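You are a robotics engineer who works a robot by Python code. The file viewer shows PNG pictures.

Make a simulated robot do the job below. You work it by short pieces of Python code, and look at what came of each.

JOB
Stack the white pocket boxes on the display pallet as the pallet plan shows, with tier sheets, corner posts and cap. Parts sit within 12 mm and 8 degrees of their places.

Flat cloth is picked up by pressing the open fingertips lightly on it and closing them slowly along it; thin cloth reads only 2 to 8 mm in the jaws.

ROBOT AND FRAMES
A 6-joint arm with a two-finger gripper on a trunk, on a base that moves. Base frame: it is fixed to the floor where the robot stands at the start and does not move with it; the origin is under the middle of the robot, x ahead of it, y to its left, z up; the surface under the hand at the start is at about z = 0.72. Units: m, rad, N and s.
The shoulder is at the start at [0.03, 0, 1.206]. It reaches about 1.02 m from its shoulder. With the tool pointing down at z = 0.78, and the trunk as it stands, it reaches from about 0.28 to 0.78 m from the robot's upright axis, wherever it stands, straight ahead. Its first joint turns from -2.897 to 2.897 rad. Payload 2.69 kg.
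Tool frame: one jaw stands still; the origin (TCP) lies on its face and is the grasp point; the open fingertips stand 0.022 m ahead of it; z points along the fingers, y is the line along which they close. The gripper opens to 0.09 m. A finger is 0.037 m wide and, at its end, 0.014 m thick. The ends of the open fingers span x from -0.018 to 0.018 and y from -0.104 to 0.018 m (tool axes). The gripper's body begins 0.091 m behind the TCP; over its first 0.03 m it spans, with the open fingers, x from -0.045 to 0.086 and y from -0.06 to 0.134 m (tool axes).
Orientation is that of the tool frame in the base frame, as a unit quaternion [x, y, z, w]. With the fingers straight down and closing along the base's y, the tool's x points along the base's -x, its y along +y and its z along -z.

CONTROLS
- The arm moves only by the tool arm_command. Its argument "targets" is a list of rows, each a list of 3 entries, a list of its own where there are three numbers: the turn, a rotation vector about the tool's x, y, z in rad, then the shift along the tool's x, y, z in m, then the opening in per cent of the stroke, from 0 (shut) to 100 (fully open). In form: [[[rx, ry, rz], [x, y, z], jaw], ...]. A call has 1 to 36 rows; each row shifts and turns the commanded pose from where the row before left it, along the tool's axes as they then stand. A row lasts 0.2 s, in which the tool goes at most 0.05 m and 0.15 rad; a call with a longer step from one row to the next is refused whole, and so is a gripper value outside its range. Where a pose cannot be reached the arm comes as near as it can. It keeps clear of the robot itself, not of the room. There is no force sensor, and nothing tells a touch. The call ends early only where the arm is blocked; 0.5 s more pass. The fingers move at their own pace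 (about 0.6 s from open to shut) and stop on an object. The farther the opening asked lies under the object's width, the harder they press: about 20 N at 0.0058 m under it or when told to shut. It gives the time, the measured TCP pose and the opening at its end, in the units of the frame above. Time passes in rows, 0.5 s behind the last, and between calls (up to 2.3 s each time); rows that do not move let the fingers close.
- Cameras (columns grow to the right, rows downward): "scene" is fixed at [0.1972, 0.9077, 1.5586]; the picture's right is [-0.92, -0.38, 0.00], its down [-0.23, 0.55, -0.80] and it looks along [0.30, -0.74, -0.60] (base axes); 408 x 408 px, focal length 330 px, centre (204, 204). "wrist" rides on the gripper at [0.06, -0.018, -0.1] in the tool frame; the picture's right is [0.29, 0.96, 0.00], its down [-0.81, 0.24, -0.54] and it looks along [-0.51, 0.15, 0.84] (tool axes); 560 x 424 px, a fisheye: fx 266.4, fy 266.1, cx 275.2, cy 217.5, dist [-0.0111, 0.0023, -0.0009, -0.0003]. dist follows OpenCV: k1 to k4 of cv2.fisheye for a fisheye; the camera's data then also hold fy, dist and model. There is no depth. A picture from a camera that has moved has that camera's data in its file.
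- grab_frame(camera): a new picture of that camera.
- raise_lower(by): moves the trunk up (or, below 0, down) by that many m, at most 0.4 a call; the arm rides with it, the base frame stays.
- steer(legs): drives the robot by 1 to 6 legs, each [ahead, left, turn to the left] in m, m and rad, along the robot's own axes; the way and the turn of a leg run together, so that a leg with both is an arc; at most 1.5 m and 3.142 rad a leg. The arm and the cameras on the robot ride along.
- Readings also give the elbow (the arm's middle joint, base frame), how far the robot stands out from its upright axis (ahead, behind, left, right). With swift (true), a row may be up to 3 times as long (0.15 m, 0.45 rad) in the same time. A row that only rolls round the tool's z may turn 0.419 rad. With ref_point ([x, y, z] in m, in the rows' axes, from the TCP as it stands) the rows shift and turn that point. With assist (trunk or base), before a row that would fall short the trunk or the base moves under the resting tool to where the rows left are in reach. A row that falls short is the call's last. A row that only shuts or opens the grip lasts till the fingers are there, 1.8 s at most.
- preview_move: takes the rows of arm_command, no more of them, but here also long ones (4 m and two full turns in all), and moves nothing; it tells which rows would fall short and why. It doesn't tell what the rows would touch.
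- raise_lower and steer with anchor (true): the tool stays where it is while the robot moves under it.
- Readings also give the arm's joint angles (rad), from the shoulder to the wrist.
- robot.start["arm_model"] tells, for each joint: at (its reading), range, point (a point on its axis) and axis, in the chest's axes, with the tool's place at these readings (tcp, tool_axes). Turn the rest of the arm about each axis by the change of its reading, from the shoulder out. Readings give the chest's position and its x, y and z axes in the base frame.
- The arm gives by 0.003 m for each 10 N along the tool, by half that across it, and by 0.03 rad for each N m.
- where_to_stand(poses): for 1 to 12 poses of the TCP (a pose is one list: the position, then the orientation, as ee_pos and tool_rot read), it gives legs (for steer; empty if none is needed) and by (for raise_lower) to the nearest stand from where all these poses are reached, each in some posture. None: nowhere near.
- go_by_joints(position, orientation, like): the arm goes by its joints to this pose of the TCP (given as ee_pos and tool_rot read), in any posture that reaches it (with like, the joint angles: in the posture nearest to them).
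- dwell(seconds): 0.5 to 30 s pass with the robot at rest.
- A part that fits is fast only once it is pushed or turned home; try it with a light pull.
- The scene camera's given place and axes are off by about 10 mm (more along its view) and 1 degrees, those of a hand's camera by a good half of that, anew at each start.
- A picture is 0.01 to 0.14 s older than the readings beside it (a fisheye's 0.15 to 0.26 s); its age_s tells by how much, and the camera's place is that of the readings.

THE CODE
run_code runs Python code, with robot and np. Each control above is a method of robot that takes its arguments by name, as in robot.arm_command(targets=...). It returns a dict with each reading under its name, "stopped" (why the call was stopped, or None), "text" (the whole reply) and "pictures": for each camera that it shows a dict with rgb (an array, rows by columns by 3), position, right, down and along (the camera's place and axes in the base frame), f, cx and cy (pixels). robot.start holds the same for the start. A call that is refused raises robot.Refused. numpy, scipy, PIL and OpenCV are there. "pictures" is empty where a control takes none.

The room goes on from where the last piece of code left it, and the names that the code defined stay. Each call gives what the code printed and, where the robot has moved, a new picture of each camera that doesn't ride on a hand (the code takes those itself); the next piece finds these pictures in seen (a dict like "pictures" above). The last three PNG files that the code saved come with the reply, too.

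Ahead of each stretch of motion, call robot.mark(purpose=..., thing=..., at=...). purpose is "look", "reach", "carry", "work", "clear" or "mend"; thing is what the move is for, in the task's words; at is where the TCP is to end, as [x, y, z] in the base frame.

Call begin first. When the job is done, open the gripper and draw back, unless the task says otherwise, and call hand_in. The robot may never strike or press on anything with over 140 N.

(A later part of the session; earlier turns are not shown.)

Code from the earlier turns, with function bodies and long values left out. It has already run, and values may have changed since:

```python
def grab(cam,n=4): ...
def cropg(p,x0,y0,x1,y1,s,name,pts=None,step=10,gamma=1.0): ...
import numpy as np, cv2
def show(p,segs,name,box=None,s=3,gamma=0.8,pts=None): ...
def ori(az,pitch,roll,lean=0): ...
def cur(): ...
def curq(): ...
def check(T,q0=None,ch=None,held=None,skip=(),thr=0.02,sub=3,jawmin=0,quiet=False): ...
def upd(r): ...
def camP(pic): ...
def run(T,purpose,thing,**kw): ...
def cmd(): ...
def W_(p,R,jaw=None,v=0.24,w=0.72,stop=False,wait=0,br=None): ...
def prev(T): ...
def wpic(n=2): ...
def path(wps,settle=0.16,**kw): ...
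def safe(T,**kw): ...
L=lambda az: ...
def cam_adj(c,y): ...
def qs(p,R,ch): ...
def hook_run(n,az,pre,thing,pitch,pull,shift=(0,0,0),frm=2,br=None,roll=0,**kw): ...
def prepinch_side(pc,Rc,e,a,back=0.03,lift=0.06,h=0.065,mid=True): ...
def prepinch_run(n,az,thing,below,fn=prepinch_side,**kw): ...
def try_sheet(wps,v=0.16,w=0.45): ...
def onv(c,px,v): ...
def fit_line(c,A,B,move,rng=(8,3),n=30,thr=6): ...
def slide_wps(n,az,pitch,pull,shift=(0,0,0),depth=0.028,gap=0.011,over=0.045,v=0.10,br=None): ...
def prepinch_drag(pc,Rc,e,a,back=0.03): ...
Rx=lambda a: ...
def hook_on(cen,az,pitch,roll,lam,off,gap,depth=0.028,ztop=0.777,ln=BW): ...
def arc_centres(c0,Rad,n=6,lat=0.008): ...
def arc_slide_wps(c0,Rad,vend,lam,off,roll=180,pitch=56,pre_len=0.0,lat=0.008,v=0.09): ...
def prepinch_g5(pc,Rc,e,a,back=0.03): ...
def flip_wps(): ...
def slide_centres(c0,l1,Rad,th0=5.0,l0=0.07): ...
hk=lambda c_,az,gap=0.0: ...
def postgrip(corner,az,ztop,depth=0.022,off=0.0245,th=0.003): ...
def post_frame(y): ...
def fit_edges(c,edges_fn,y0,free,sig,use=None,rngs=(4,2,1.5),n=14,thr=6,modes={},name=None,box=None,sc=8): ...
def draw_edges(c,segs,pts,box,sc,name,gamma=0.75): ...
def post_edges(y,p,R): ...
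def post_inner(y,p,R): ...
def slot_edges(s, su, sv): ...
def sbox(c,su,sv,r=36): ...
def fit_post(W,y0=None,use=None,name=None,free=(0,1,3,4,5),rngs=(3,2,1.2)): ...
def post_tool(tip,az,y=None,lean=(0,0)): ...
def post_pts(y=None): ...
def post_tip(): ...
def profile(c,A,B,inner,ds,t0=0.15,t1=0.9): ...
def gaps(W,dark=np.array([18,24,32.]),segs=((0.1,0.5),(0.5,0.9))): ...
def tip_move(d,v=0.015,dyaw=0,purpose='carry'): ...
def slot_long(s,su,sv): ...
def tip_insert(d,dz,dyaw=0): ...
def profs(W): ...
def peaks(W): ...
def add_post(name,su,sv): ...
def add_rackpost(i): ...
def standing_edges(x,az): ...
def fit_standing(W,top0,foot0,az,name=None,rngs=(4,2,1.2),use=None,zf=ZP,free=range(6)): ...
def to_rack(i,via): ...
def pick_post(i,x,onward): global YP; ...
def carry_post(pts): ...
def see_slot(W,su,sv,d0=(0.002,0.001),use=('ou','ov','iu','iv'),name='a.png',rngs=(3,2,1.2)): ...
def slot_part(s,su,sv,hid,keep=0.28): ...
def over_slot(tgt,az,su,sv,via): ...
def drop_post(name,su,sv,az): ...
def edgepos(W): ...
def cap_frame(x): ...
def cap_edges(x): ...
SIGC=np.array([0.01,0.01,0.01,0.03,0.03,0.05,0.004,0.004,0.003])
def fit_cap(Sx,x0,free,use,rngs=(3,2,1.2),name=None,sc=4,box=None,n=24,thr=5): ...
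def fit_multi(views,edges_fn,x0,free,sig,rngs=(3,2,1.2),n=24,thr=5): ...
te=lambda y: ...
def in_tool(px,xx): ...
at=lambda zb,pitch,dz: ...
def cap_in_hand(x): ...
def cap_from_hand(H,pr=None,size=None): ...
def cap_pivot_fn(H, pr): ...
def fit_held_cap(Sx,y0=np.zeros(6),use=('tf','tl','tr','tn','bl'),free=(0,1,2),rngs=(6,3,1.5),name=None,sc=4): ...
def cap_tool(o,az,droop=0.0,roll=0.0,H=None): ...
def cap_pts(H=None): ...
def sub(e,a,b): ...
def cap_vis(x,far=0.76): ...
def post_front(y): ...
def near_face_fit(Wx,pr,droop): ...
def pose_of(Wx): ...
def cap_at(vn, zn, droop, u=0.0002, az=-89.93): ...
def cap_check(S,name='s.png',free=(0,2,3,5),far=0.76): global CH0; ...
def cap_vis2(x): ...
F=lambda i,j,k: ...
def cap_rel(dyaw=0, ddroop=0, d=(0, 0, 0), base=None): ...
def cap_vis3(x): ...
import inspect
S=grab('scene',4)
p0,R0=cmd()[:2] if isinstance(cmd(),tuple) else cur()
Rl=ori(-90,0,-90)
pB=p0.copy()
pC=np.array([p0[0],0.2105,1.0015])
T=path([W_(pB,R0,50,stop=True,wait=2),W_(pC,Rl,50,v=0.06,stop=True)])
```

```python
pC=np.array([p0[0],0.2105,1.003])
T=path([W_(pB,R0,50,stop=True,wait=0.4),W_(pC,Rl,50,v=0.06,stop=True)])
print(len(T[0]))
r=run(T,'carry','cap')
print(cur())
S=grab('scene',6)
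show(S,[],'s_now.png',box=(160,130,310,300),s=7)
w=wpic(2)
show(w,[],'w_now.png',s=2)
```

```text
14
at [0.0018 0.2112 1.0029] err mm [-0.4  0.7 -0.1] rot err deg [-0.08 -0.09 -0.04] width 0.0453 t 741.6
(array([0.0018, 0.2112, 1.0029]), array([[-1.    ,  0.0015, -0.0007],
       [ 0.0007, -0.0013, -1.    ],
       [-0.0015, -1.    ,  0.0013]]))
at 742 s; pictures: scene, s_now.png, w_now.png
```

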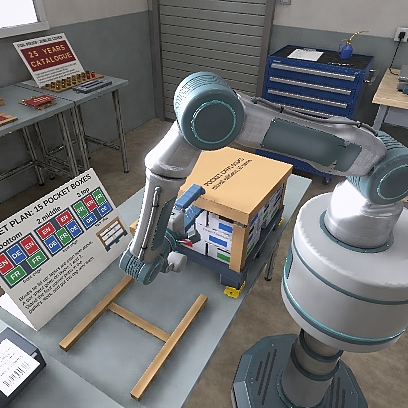

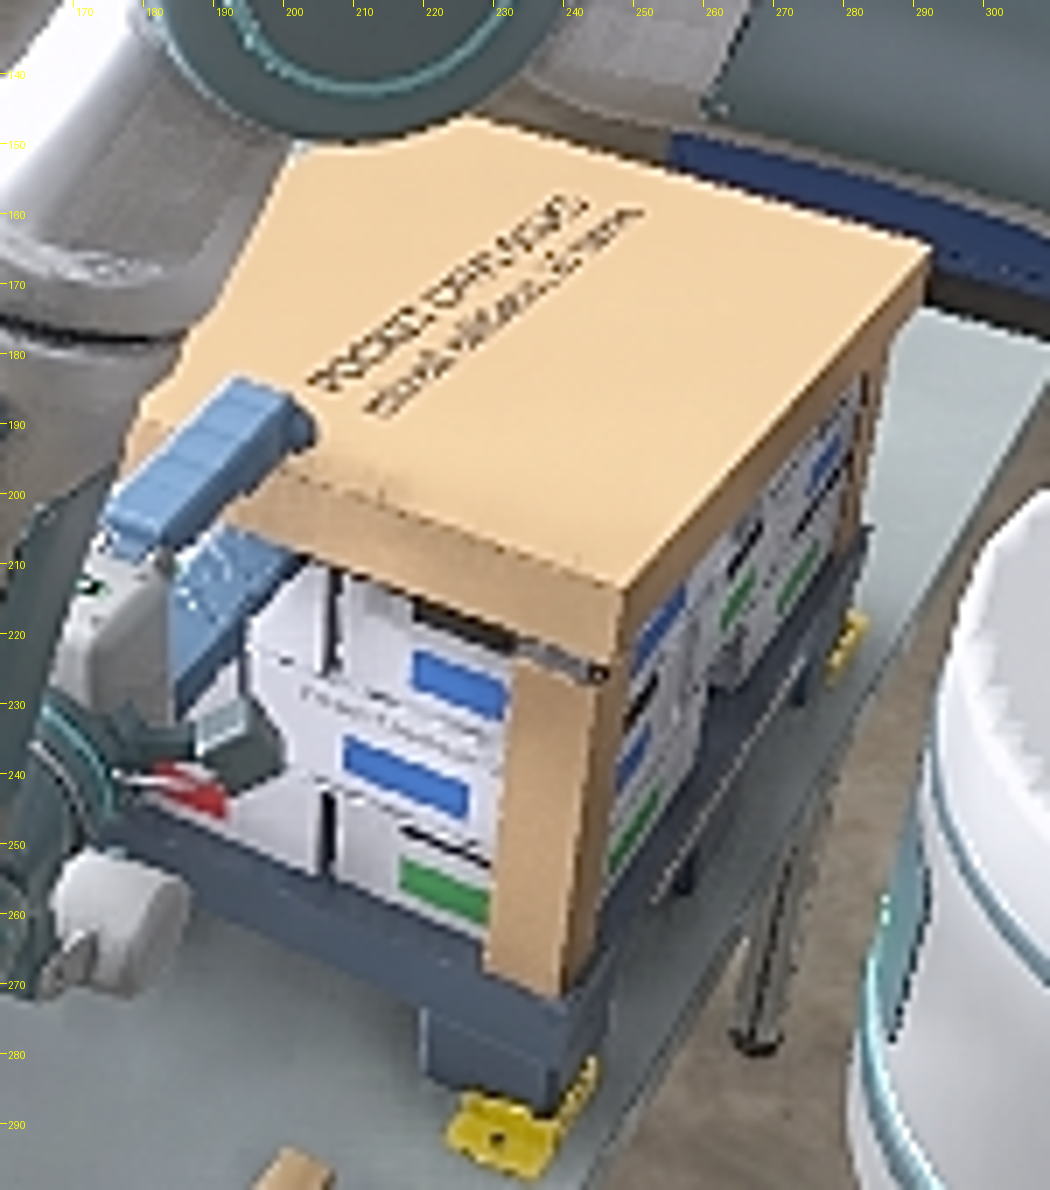

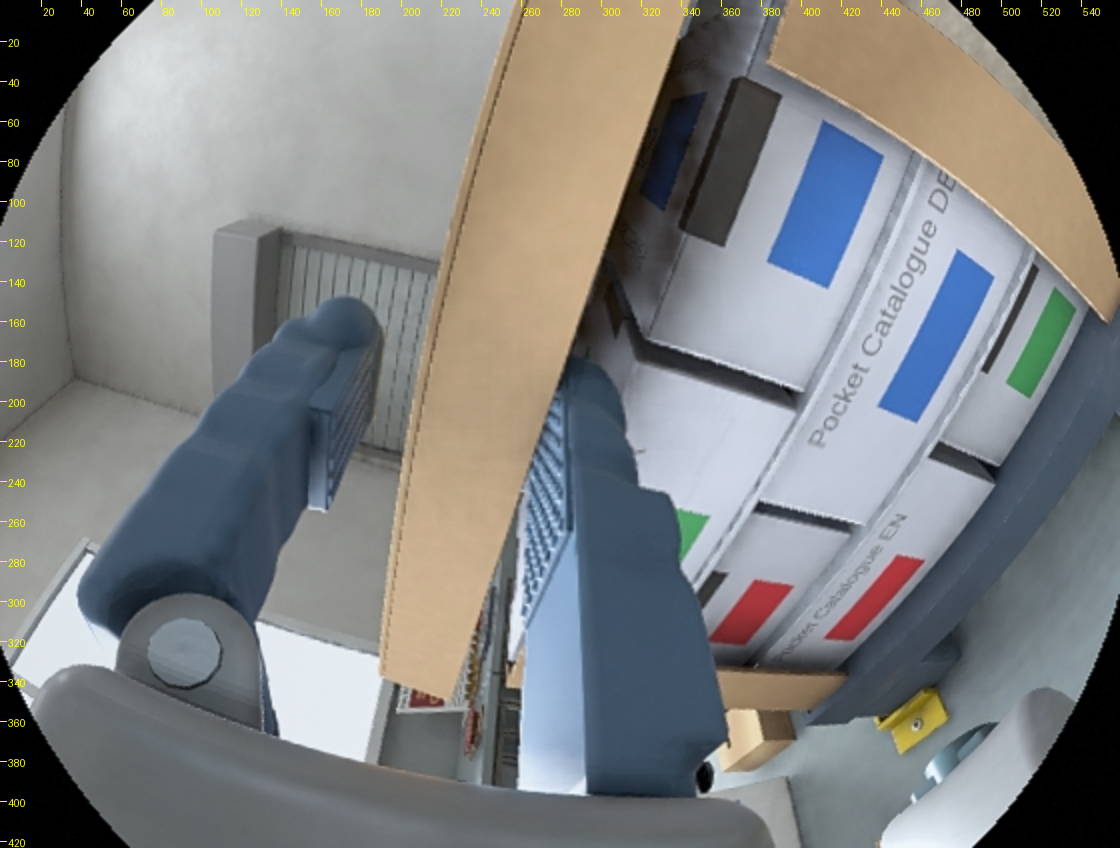

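```python
x0=np.array([-0.0003,0.0,1.010,np.radians(-90.1),0,np.radians(7.6),0.199,0.1492,0.0346])
def cap_vis4(x):
    E=cap_edges(x); return dict(tr=E['tr'],br=E['br'],tf=sub(E['tf'],0.0,0.85),tl=sub(E['tl'],0.15,0.6),tn=sub(E['tn'],0,0.6),bn=sub(E['bn'],0,0.65),vnr=E['vnr'],vfr=E['vfr'])
c=camP(S)
E=cap_edges(x0)
draw_edges(c,list(E.values()),[],(160,130,310,300),7,'e0.png')
o,Q=cap_frame(x0); print(o,Q)
for k in E: print(k,E[k])
```

```text
[-0.0003  0.      1.01  ] [[-0.0017  1.     -0.0002]
 [-0.9912 -0.0017 -0.1323]
 [-0.1323  0.      0.9912]]
tn (array([-0.1492,  0.1975,  1.0363]), array([0.1492, 0.197 , 1.0363]))
tf (array([-0.1498, -0.197 ,  0.9837]), array([ 0.1486, -0.1975,  0.9837]))
tl (array([0.1492, 0.197 , 1.0363]), array([ 0.1486, -0.1975,  0.9837]))
tr (array([-0.1492,  0.1975,  1.0363]), array([-0.1498, -0.197 ,  0.9837]))
bn (array([-0.1491,  0.2021,  1.002 ]), array([0.1493, 0.2016, 1.002 ]))
bf (array([-0.1498, -0.1924,  0.9494]), array([ 0.1486, -0.1929,  0.9494]))
bl (array([0.1493, 0.2016, 1.002 ]), array([ 0.1486, -0.1929,  0.9494]))
br (array([-0.1491,  0.2021,  1.002 ]), array([-0.1498, -0.1924,  0.9494]))
vnl (array([0.1492, 0.197 , 1.0363]), array([0.1493, 0.2016, 1.002 ]))
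vnr (array([-0.1492,  0.1975,  1.0363]), array([-0.1491,  0.2021,  1.002 ]))
vfl (array([ 0.1486, -0.1975,  0.9837]), array([ 0.1486, -0.1929,  0.9494]))
vfr (array([-0.1498, -0.197 ,  0.9837]), array([-0.1498, -0.1924,  0.9494]))
at 742 s; pictures: e0.png
```

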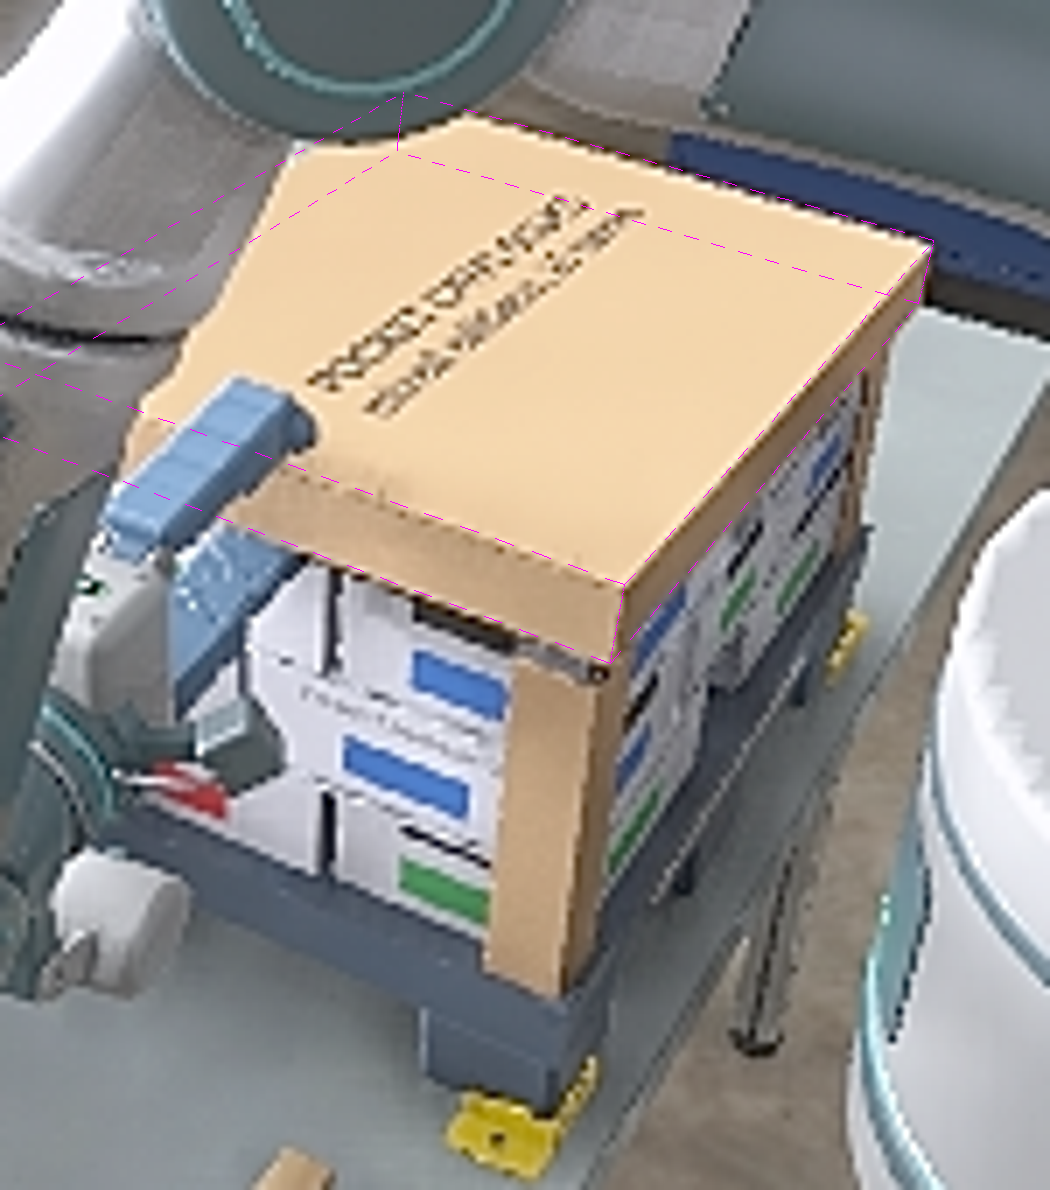

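```python
def cap_vis4(x):
    E=cap_edges(x); return dict(tr=E['tr'],br=E['br'],tf=sub(E['tf'],0.0,0.8),tn=sub(E['tn'],0,0.42),bn=sub(E['bn'],0,0.42),vnr=E['vnr'],vfr=E['vfr'])
free=[0,1,2,3,4,5]
x,rep=fit_edges(c,cap_vis4,x0,free,SIGC[free],rngs=(2,1.5,1.2),n=24,thr=5,name='e1.png',box=(160,130,310,300),sc=7)
print(x[:3],np.degrees(x[3:6]),rep)
E=cap_edges(x)
for k in ['bn','bf']: print(k,E[k])
xcap=x.copy()
# wrist
cw=camP(w)
draw_edges(cw,[E['bn'],E['tn'],E['vnl'],E['vnr']],[np.array(p) for p in [(0.1421,0.1938,0.976),(-0.1421,0.1946,0.976)]],(150,0,560,424),2.5,'e2.png')
```

```text
[-0.0012  0.0019  1.009 ] [-90.1042  -0.1065   7.806 ] {'tr': (24, -0.02), 'br': (18, 0.08), 'tf': (24, -0.0), 'tn': (24, -0.02), 'bn': (24, -0.0), 'vnr': (24, -0.01), 'vfr': (24, -0.02)}
bn (array([-0.1501,  0.204 ,  1.002 ]), array([0.1483, 0.2035, 1.0015]))
bf (array([-0.1508, -0.1903,  0.948 ]), array([ 0.1476, -0.1908,  0.9474]))
Traceback (most recent call last):
  File "code321", line 11, in <module>
    draw_edges(cw,[E['bn'],E['tn'],E['vnl'],E['vnr']],[np.array(p) for p in [(0.1421,0.1938,0.976),(-0.1421,0.1946,0.976)]],(150,0,560,424),2.5,'e2.png')
    ~~~~~~~~~~^^^^^^^^^^^^^^^^^^^^^^^^^^^^^^^^^^^^^^^^^^^^^^^^^^^^^^^^^^^^^^^^^^^^^^^^^^^^^^^^^^^^^^^^^^^^^^^^^^^^^^^^^^^^^^^^^^^^^^^^^^^^^^^^^^^^^^^^^^^
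  File "code260", line 22, in draw_edges
    im=Image.fromarray(a).resize(((x1-x0)*sc,(y1-y0)*sc),Image.BICUBIC); d=ImageDraw.Draw(im); tr=lambda q:((q[0]-x0+0.5)*sc,(q[1]-y0+0.5)*sc)
TypeError: 'float' object cannot be interpreted as an integer
at 742 s; pictures: e1.png
```

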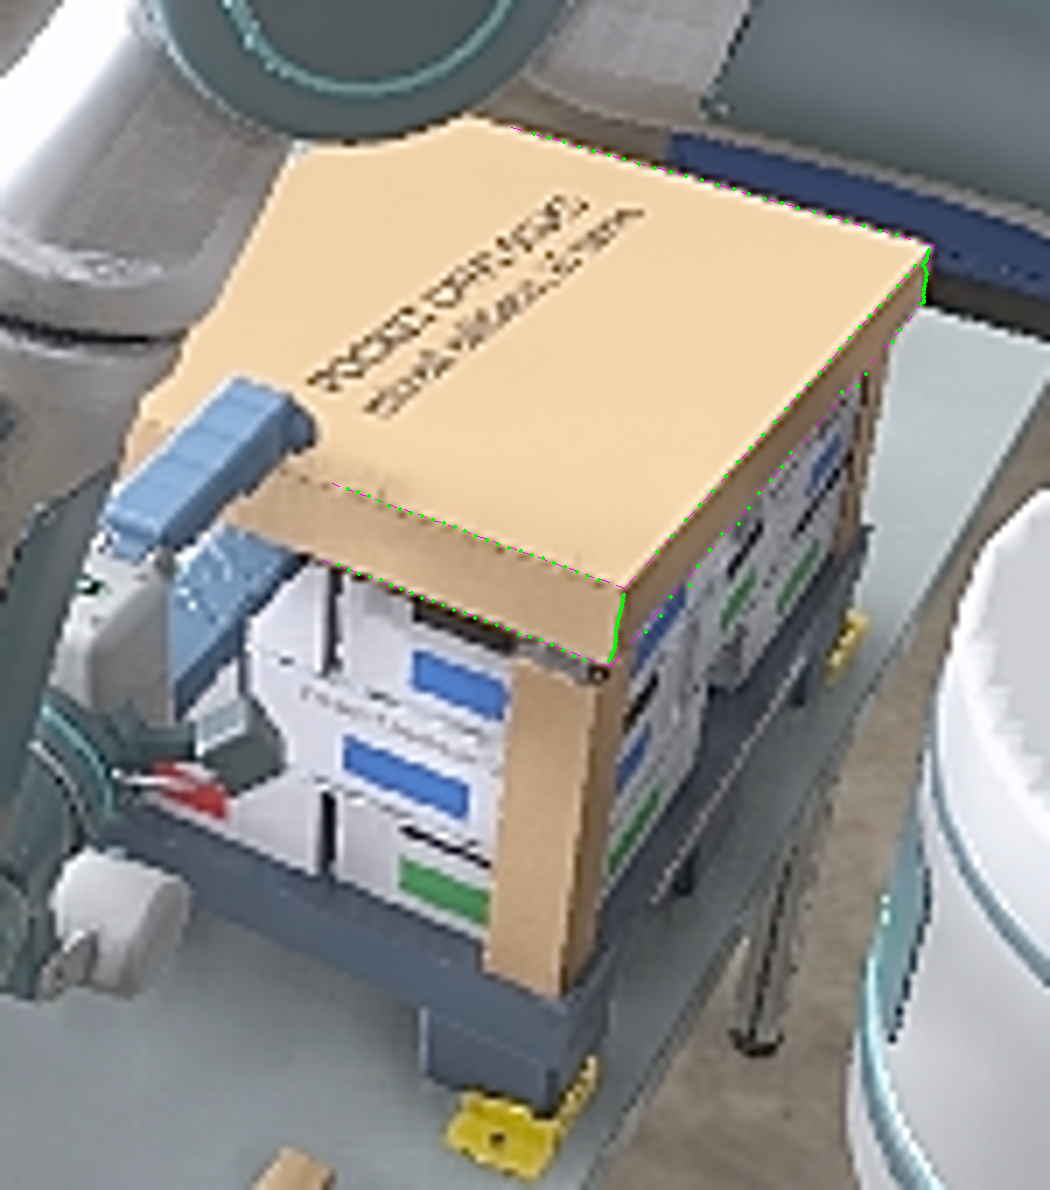

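```python
pD=np.array([0.0025,0.2115,0.9435])
T=path([W_(pD,Rl,50,v=0.05,stop=True)])
print(len(T[0]))
print(check(T,jawmin=0))
print(prev(T))
```

```text
10
rows 9 unreachable rows [] limit margins [2.29 0.82 0.81 1.98 0.26 1.61] max dq/row [0.   0.02 0.02 0.   0.   0.01] q end [-0.57  1.24  1.66 -0.88  1.72  1.39]
  near: fix-g1 6mm@2, fix-shB 10mm@8, fix-b4 14mm@8, fix-b2 14mm@2, mov-g1 16mm@8, fix-r3 17mm@8
(array([-0.5721,  1.242 ,  1.6604, -0.8798,  1.722 ,  1.3877]), [], array([2.2903, 0.8175, 0.814 , 1.9766, 0.2581, 1.6143]), {('fix', 'g1'): (np.float64(0.0056678255229408656), 2), ('fix', 'b2'): (np.float64(0.013662583432676746), 2), ('fix', 'shB'): (np.float64(0.010433354902644208), 8), ('fix', 'b4'): (np.float64(0.013583375601751536), 8), ('fix', 'r3'): (np.float64(0.017133233995861717), 8), ('mov', 'g1'): (np.float64(0.01622689094690206), 8)})
every row is in reach
at 742 s; pictures: scene
```

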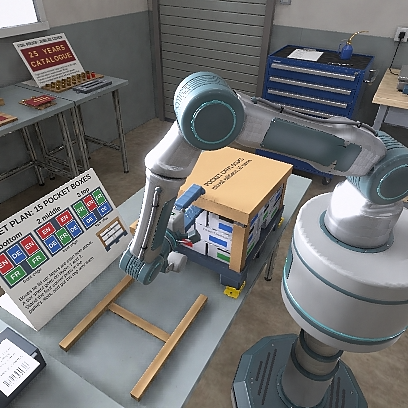

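```python
r=run(T,'carry','cap')
print(cur())
S=grab('scene',6)
c=camP(S)
x0=np.array([-0.001,0.004,0.983,np.radians(-90.1),0,0,0.199,0.1492,0.0346])
x,rep=fit_edges(c,cap_vis4,x0,free,SIGC[free],rngs=(3,2,1.2),n=24,thr=5,name='e1.png',box=(160,130,310,300),sc=7)
print(x[:3],np.degrees(x[3:6]),rep)
w=wpic(2)
show(w,[],'w_now.png',s=2)
```

```text
at [0.0022 0.2128 0.9447] err mm [-0.3  1.3  1.2] rot err deg [-0.24 -0.1  -0.2 ] width 0.0453 t 743.5
(array([0.0022, 0.2128, 0.9447]), array([[-1.    ,  0.0017, -0.0035],
       [ 0.0035, -0.0042, -1.    ],
       [-0.0017, -1.    ,  0.0041]]))
[-0.0034  0.0121  0.9875] [-89.9372  -0.7502   0.6741] {'tr': (23, -0.02), 'br': (20, 0.06), 'tf': (8, -0.32), 'tn': (24, 0.05), 'bn': (19, -0.59), 'vnr': (24, 0.04), 'vfr': (13, -0.1)}
at 744 s; pictures: scene, e1.png, w_now.png
```

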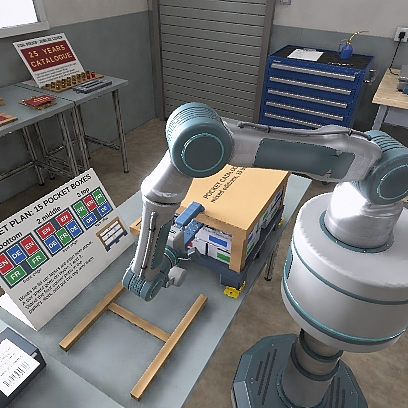

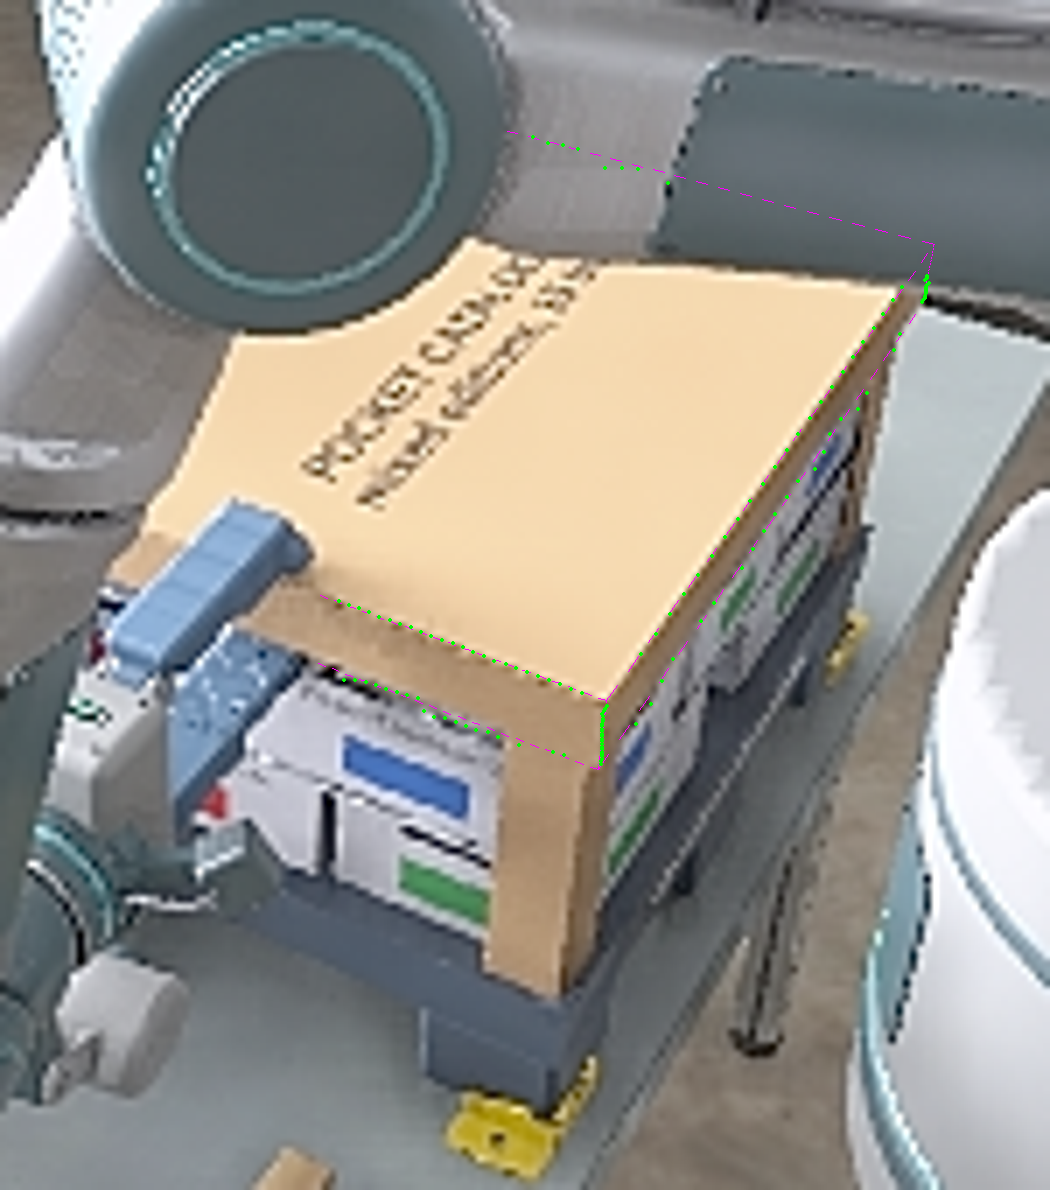

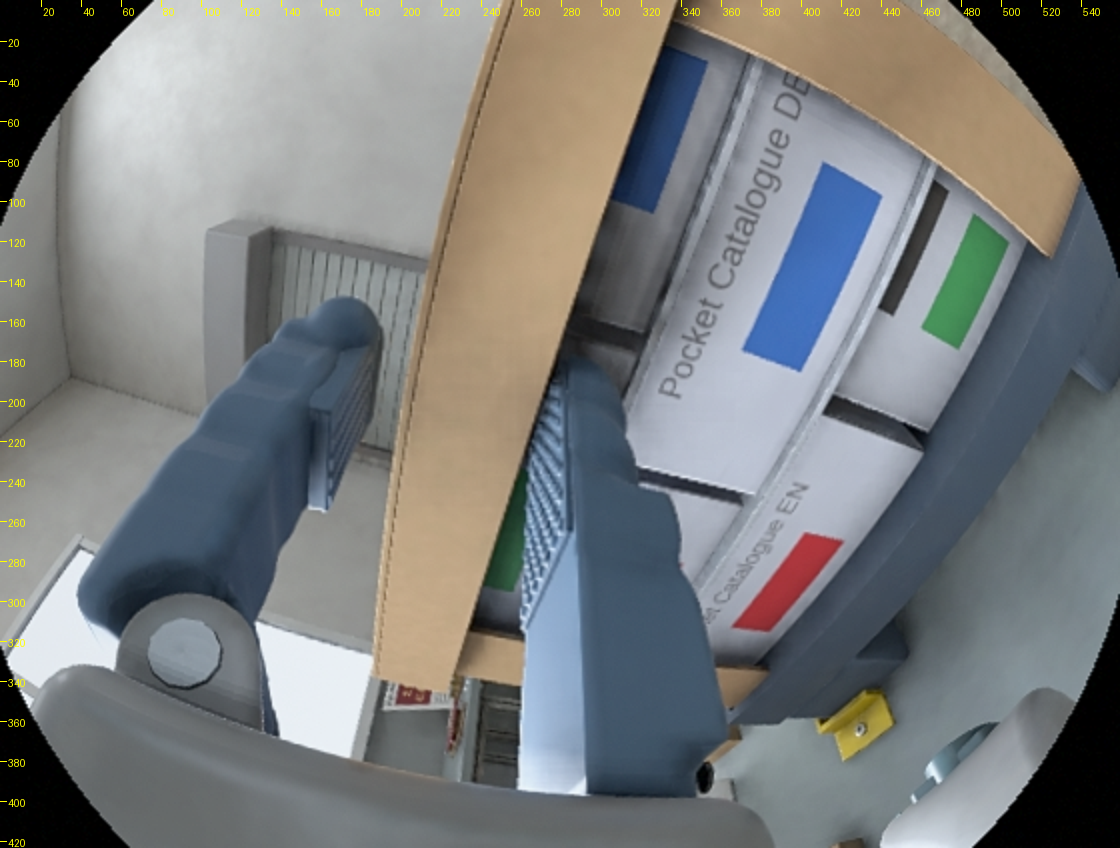

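```python
def cap_vis5(x):
    E=cap_edges(x); return dict(tr=sub(E['tr'],0,0.85),br=sub(E['br'],0.08,0.85),tn=sub(E['tn'],0,0.42),bn=sub(E['bn'],0.18,0.42),vnr=E['vnr'])
x0=np.array([-0.001,0.005,0.982,np.radians(-90.1),0,0,0.199,0.1492,0.0346])
for zz in (0.980,0.982,0.984):
    x0[2]=zz
    fr=[0,1,3]
    x,rep=fit_edges(c,cap_vis5,x0,fr,SIGC[fr],rngs=(2,1.5,1.2),n=24,thr=5,name=None)
    print(x[:3],np.degrees(x[3:6]),rep)
cw=camP(w)
def cap_visw(x):
    E=cap_edges(x); return dict(tn=sub(E['tn'],0.25,0.98),bn1=sub(E['bn'],0.25,0.42),bn2=sub(E['bn'],0.62,0.75),vnl=E['vnl'])
x0[2]=0.982
fr=[0,1,2,3,4]
x,rep=fit_edges(cw,cap_visw,x0,fr,SIGC[fr],rngs=(8,4,2),n=24,thr=5,name='e2.png',box=(150,0,400,424),sc=3)
print(x[:3],np.degrees(x[3:6]),rep)
```

```text
[0.     0.0002 0.98  ] [-90.0554   0.       0.    ] {'tr': (24, -0.05), 'br': (21, 0.11), 'tn': (24, 0.09), 'bn': (23, -0.4), 'vnr': (24, 0.03)}
[-0.0007  0.0023  0.982 ] [-90.0495   0.       0.    ] {'tr': (24, -0.04), 'br': (20, 0.09), 'tn': (24, 0.08), 'bn': (22, -0.34), 'vnr': (24, 0.03)}
[-0.0014  0.0044  0.984 ] [-90.0502   0.       0.    ] {'tr': (24, -0.03), 'br': (20, 0.08), 'tn': (24, 0.08), 'bn': (22, -0.32), 'vnr': (24, 0.03)}
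[-0.0011  0.0037  0.9827] [-89.074    0.0476   0.    ] {'tn': (23, -0.02), 'bn1': (24, -0.01), 'bn2': (24, 0.0), 'vnl': (24, -0.03)}
at 744 s; pictures: e2.png
```

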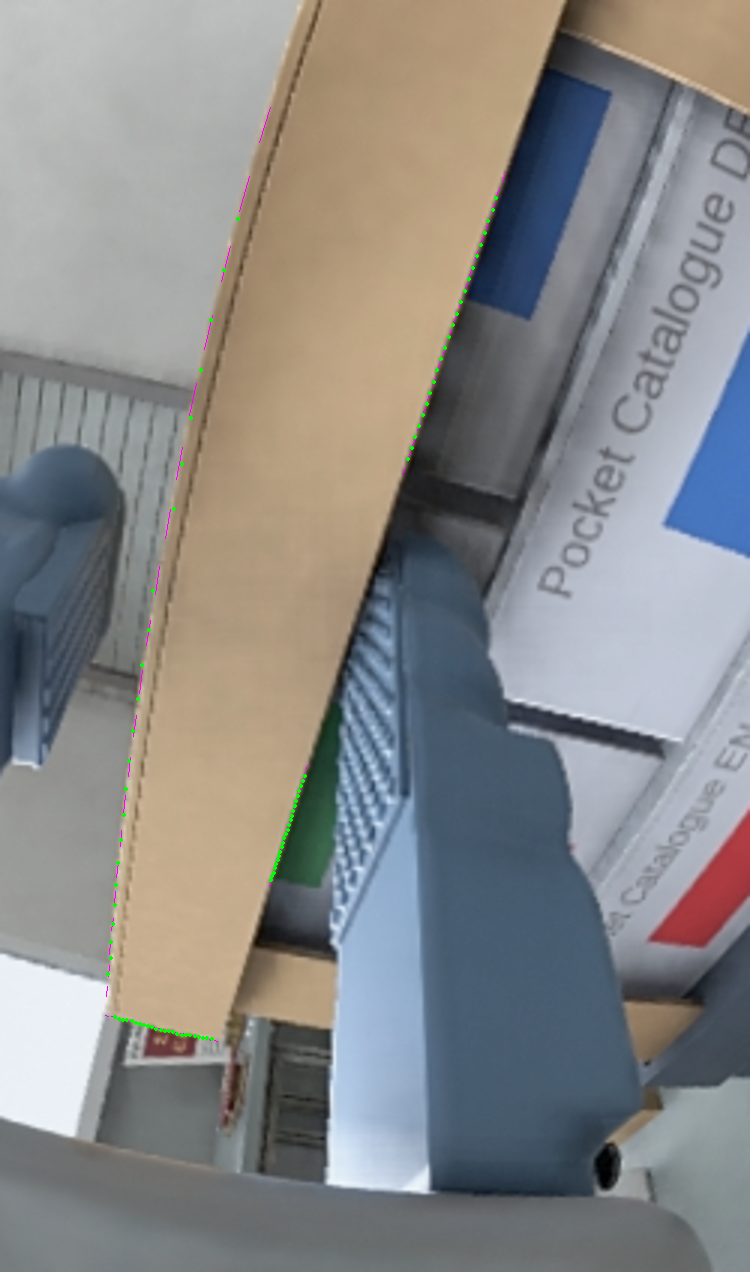

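```python
p0,R0=cmd()
for pend,Rend in [((-0.01,0.33,1.09),ori(-90,10,-90)),((0.0,0.32,1.10),ori(-90,20,-90)),((-0.02,0.31,1.12),ori(-90,25,-90))]:
    T=path([W_(np.array([0.002,0.245,0.9435]),Rl,55,v=0.12),W_(np.array([0.0,0.28,0.965]),Rl,80,v=0.2),W_(np.array(pend),Rend,100,v=0.22,stop=True)])
    print(len(T[0])); check(T,jawmin=0); print(prev(T))
print(T[0],T[2])
```

```text
10
rows 9 unreachable rows [] limit margins [2.13 0.81 0.91 1.99 0.15 1.62] max dq/row [0.03 0.09 0.04 0.03 0.04 0.04] q end [-0.73  0.93  1.6  -0.73  1.86  1.17]
  near: fix-g1 9mm@0, fix-shB 13mm@0, fix-b2 16mm@0, fix-b4 16mm@0, mov-g1 19mm@0, fix-r3 20mm@0
every row is in reach
10
rows 9 unreachable rows [] limit margins [2.17 0.81 0.91 1.99 0.2  1.62] max dq/row [0.03 0.12 0.04 0.03 0.04 0.05] q end [-0.7   0.82  1.65 -0.7   1.73  1.13]
  near: fix-g1 9mm@0, fix-shB 13mm@0, fix-b2 16mm@0, fix-b4 16mm@0, mov-g1 19mm@0, fix-r3 20mm@0
every row is in reach
10
rows 9 unreachable rows [] limit margins [2.16 0.81 0.81 1.99 0.21 1.62] max dq/row [0.04 0.14 0.07 0.04 0.05 0.05] q end [-0.7   0.71  1.75 -0.66  1.66  1.13]
  near: fix-g1 9mm@0, fix-shB 13mm@0, fix-b2 16mm@0, fix-b4 16mm@0, mov-g1 19mm@0
every row is in reach
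[[ 0.0023  0.2124  0.9452]
 [ 0.0022  0.2188  0.9448]
 [ 0.0019  0.2378  0.9459]
 [ 0.0006  0.2639  0.9578]
 [-0.0029  0.283   0.9875]
 [-0.008   0.2921  1.0274]
 [-0.0133  0.3     1.0683]
 [-0.0179  0.3069  1.104 ]
 [-0.0199  0.3099  1.1194]
 [-0.02    0.31    1.12  ]] [ 50.      50.9921  55.6182  68.8344  81.8916  88.048   93.3333  97.9327  99.9273 100.    ]
at 744 s; pictures: scene
```

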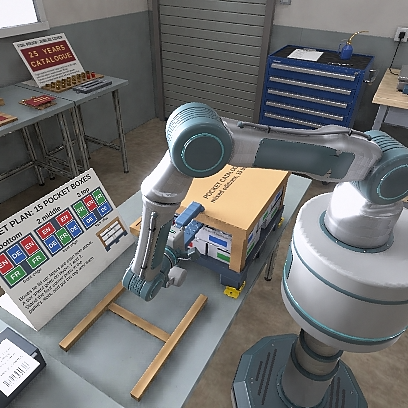

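```python
T=path([W_(np.array([0.002,0.245,0.9435]),Rl,55,v=0.12),W_(np.array([0.0,0.28,0.962]),Rl,80,v=0.2),W_(np.array([-0.01,0.33,1.11]),ori(-90,22,-90),100,v=0.22,stop=True)])
check(T,jawmin=0); print(prev(T))
r=run(T,'clear','cap')
S=grab('scene',6)
show(S,[],'s_now.png',s=3)
c=camP(S)
x0=np.array([-0.001,0.003,0.983,np.radians(-90.1),0,0,0.199,0.1492,0.0346])
E=cap_edges(x0)
draw_edges(c,list(E.values()),[],(130,130,310,310),6,'e0.png')
w=wpic(2)
show(w,[],'w_now.png',s=2)
```

```text
rows 9 unreachable rows [] limit margins [2.15 0.81 0.91 1.99 0.21 1.62] max dq/row [0.04 0.12 0.05 0.04 0.04 0.05] q end [-0.72  0.79  1.66 -0.67  1.73  1.13]
  near: fix-g1 9mm@0, fix-shB 13mm@0, fix-b2 16mm@0, fix-b4 16mm@0, mov-g1 19mm@0
every row is in reach
at [-0.0103  0.3279  1.1087] err mm [-0.3 -2.1 -1.3] rot err deg [-0.29  0.29 -0.11] width 0.0882 t 746.2
at 746 s; pictures: scene, s_now.png, e0.png, w_now.png
```

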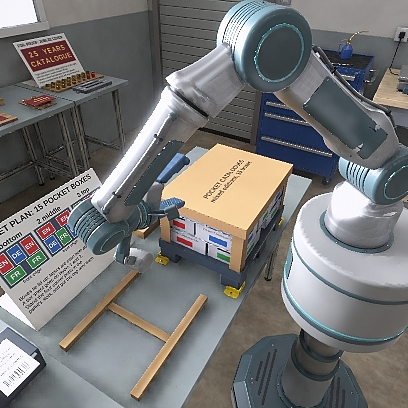

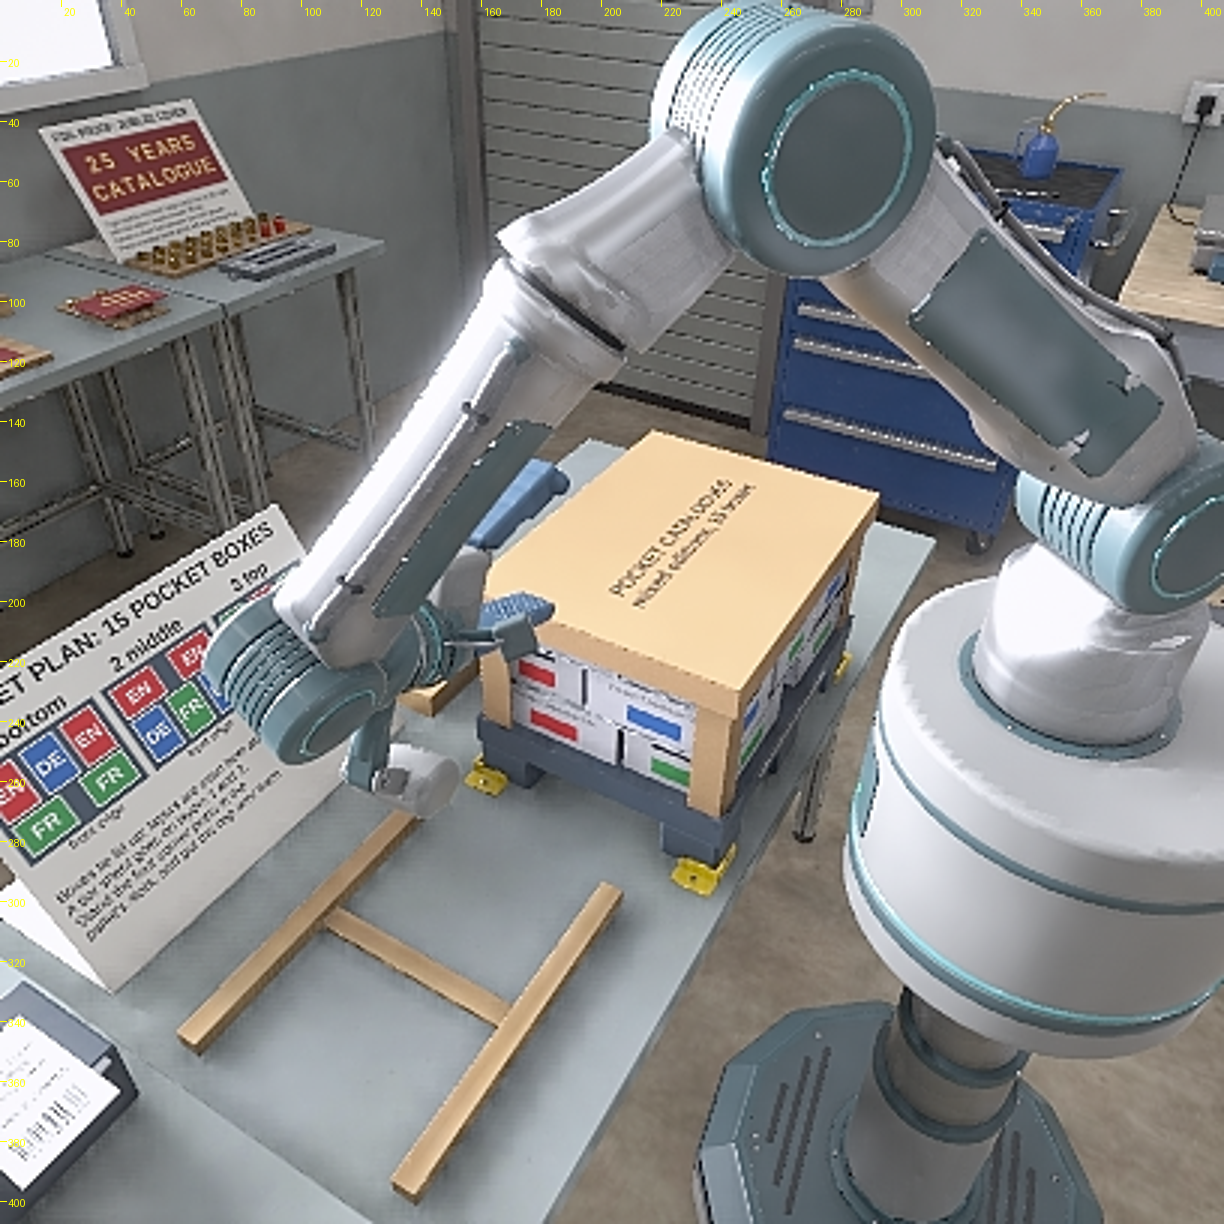

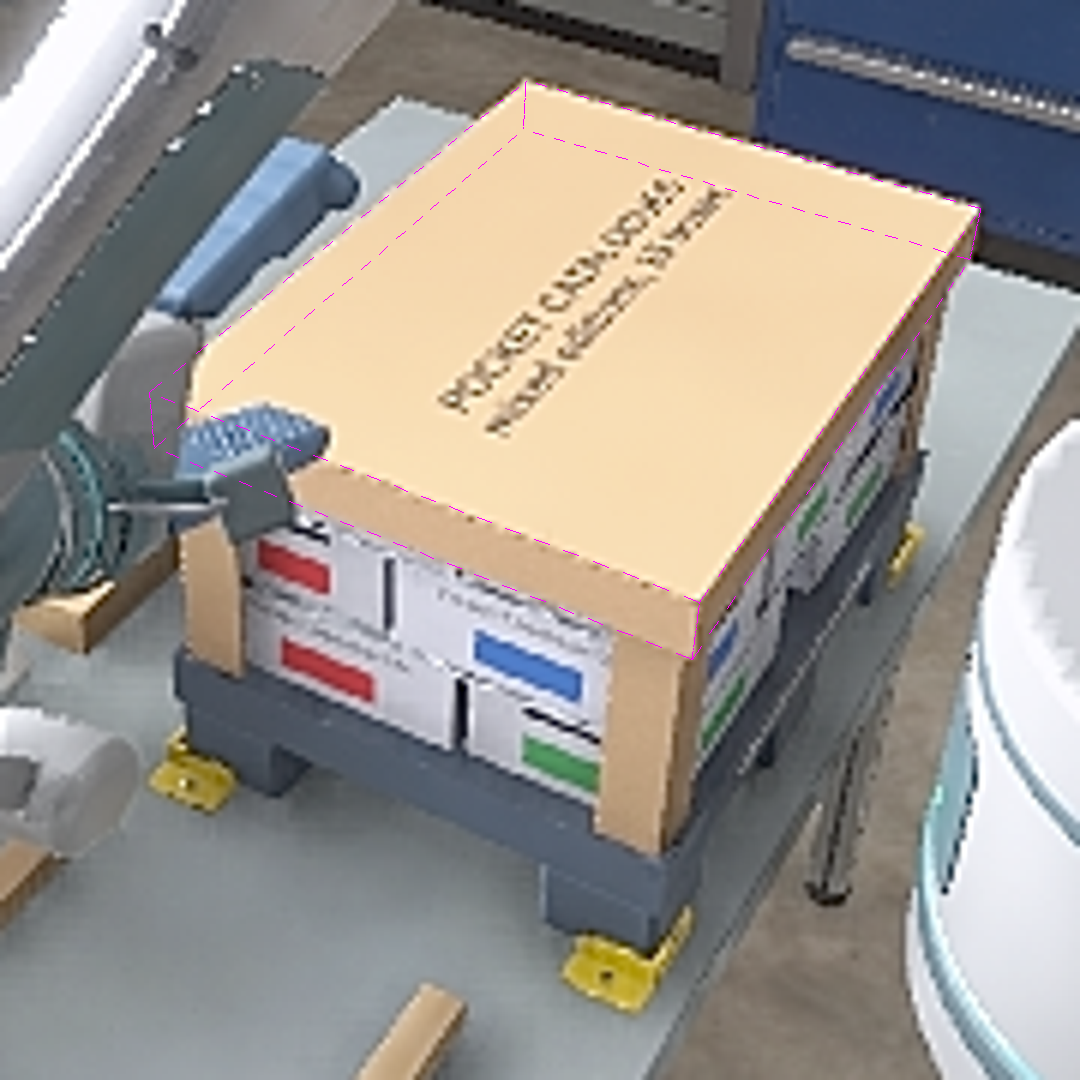

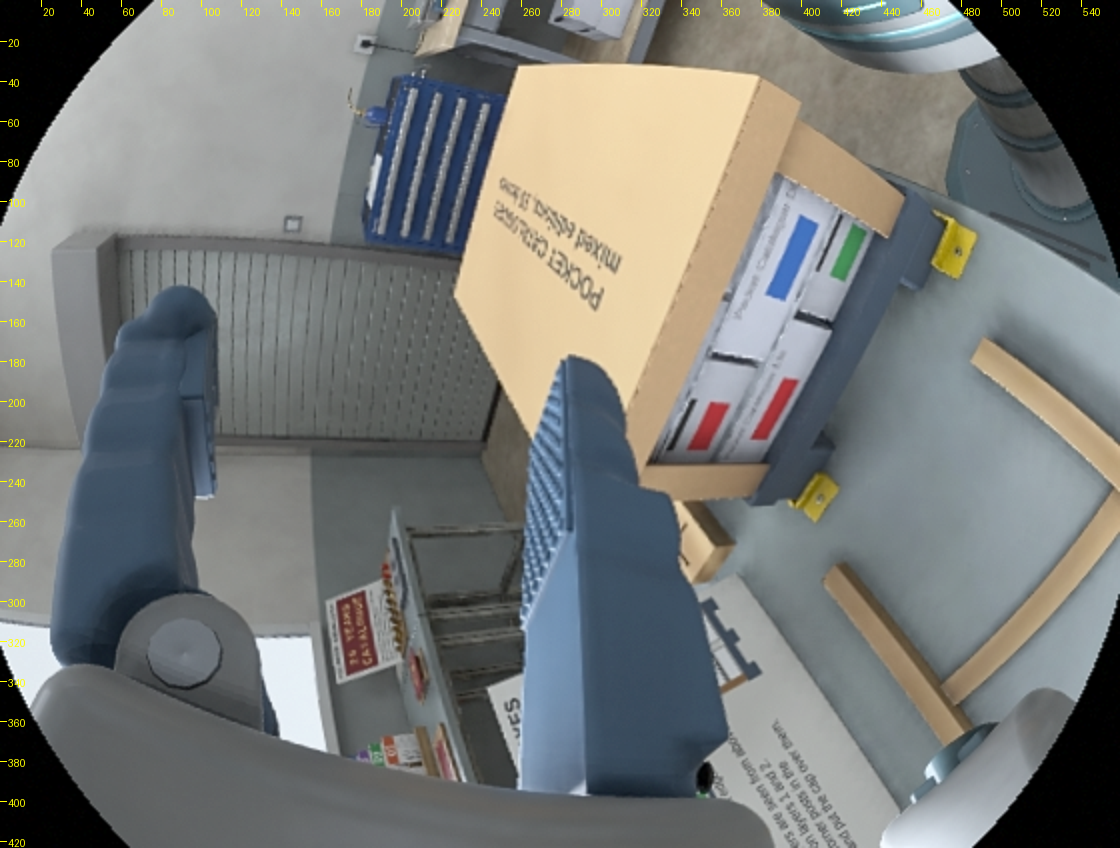

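```python
def cap_vis6(x):
    E=cap_edges(x); return dict(tr=E['tr'],br=sub(E['br'],0.08,0.85),tf=E['tf'],tl=sub(E['tl'],0.2,1.0),tn=sub(E['tn'],0,0.62),bn=sub(E['bn'],0.18,0.68),vnr=E['vnr'],vfr=E['vfr'])
x0=np.array([-0.001,0.003,0.983,np.radians(-90.1),0,0,0.199,0.1492,0.0346])
x,rep=fit_edges(c,cap_vis6,x0,free,SIGC[free],rngs=(2,1.5,1.2),n=24,thr=5,name=None)
print('scene',x[:3],np.degrees(x[3:6]),rep)
cw=camP(w)
def cap_visw2(x):
    E=cap_edges(x); return dict(tr=E['tr'],tf=E['tf'],tl=sub(E['tl'],0.45,1.0),tn=sub(E['tn'],0,0.75),bn=sub(E['bn'],0.18,0.8),vnr=E['vnr'])
x,rep=fit_edges(cw,cap_visw2,x0,free,SIGC[free],rngs=(4,2,1.5),n=24,thr=5,name='e2.png',box=(210,10,500,280),sc=4)
print('wrist',x[:3],np.degrees(x[3:6]),rep)
a=robot.start['pictures']['scene']['rgb']; b=S['rgb']
from PIL import Image
Image.fromarray(np.hstack([np.asarray(a,dtype=np.uint8),np.clip(b,0,255).astype(np.uint8)])).resize((1632,816),Image.BICUBIC).save('cmp.png')
```

```text
scene [-0.0021  0.0064  0.9855] [-90.0578  -0.2034  -0.0123] {'tr': (24, -0.01), 'br': (18, 0.15), 'tf': (24, 0.01), 'tl': (24, 0.02), 'tn': (24, 0.04), 'bn': (19, -0.87), 'vnr': (24, 0.02), 'vfr': (19, -0.04)}
wrist [-0.0007  0.0008  0.9838] [-89.9223   0.0565  -0.3171] {'tr': (24, -0.02), 'tf': (24, 0.01), 'tl': (24, 0.01), 'tn': (23, -0.04), 'bn': (24, 0.03), 'vnr': (24, -0.02)}
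at 746 s; pictures: e2.png, cmp.png
```

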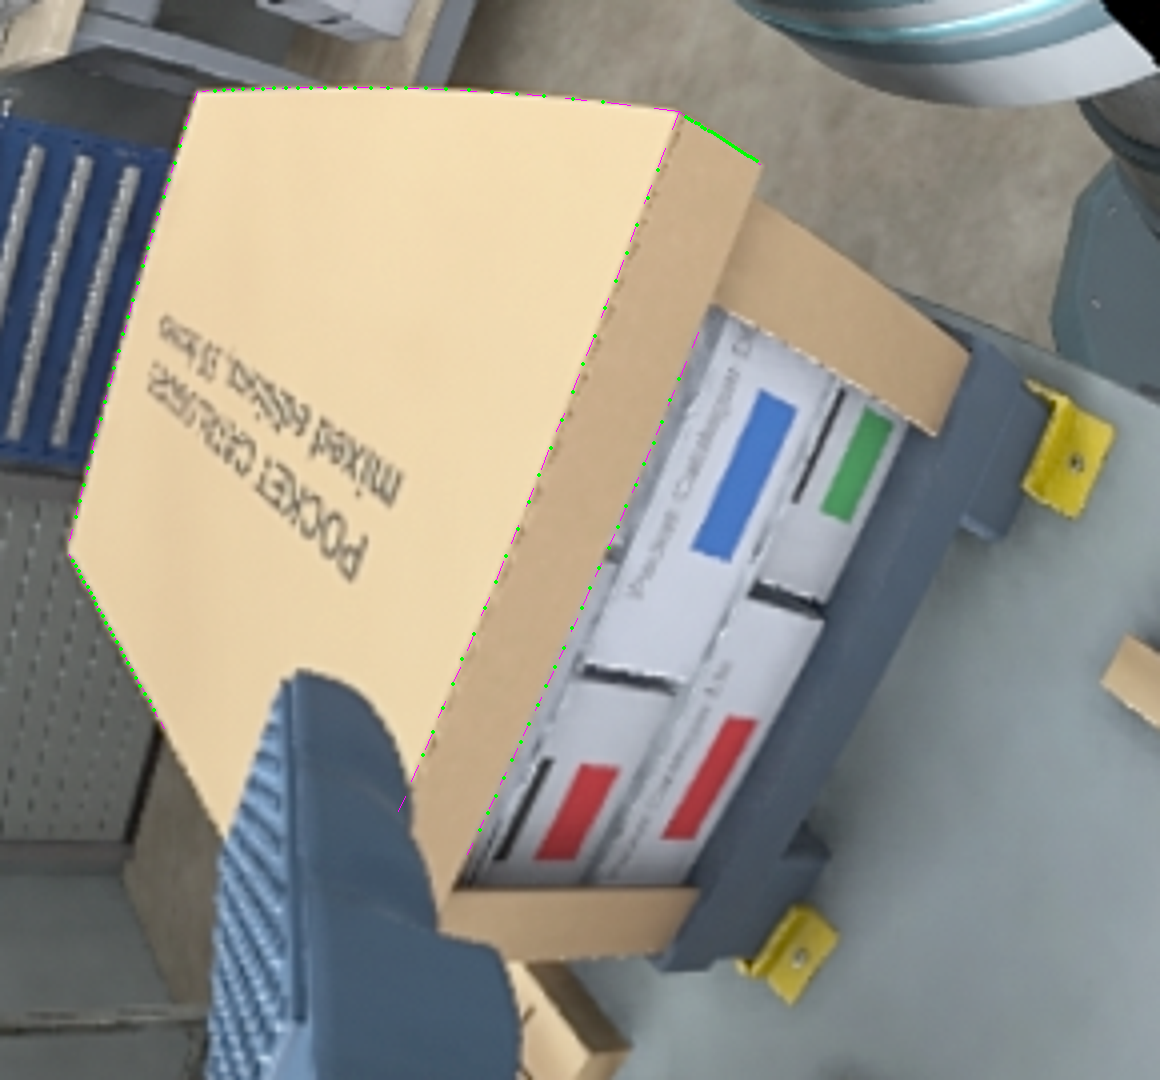

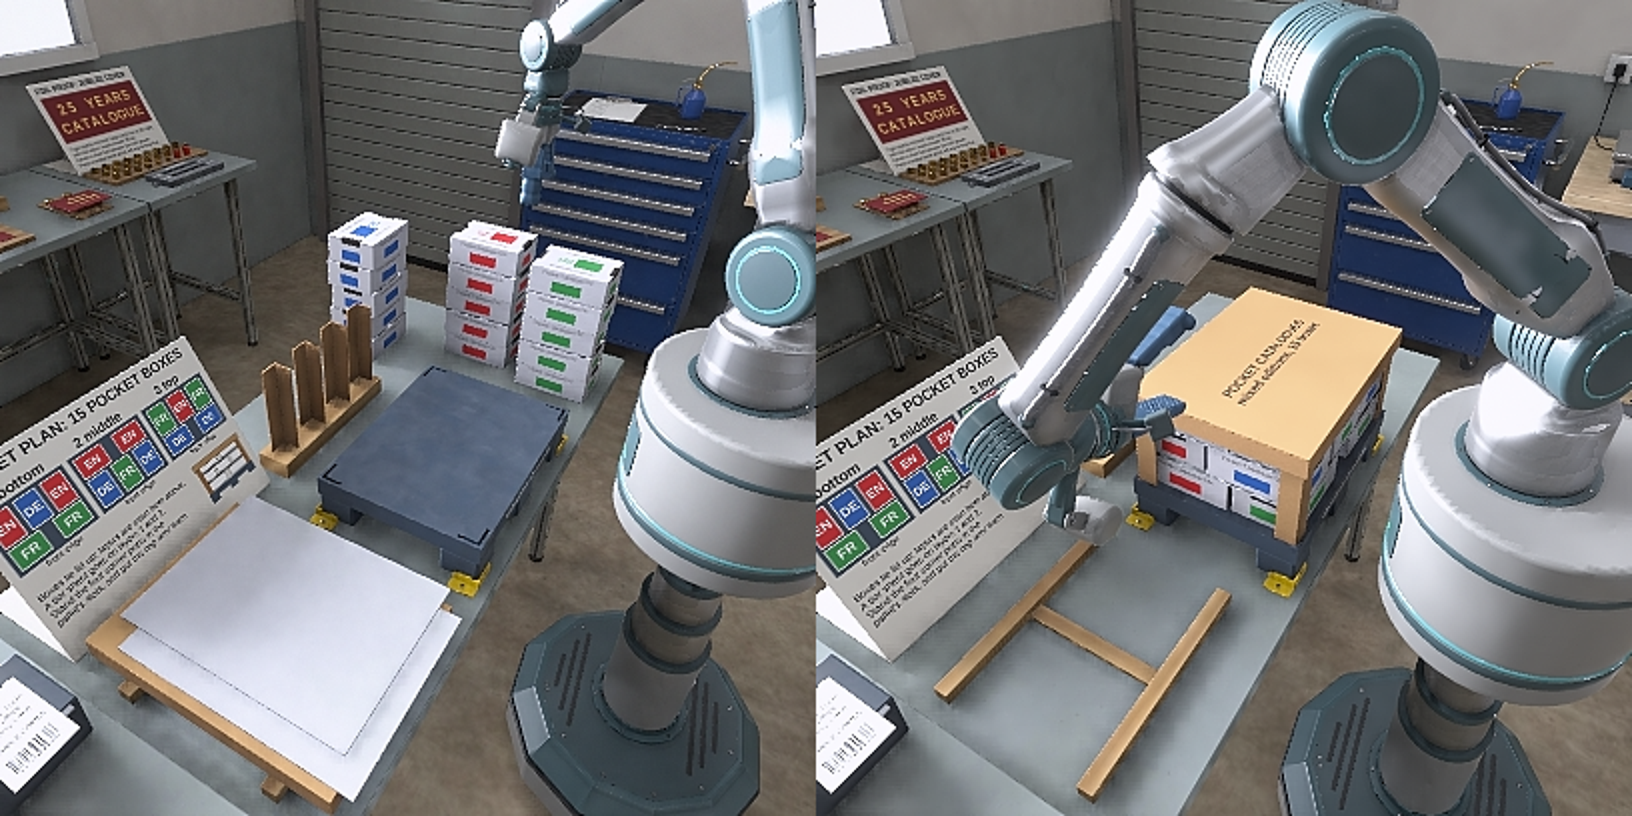

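Request:
hand_in()

```text
Handed in.
```

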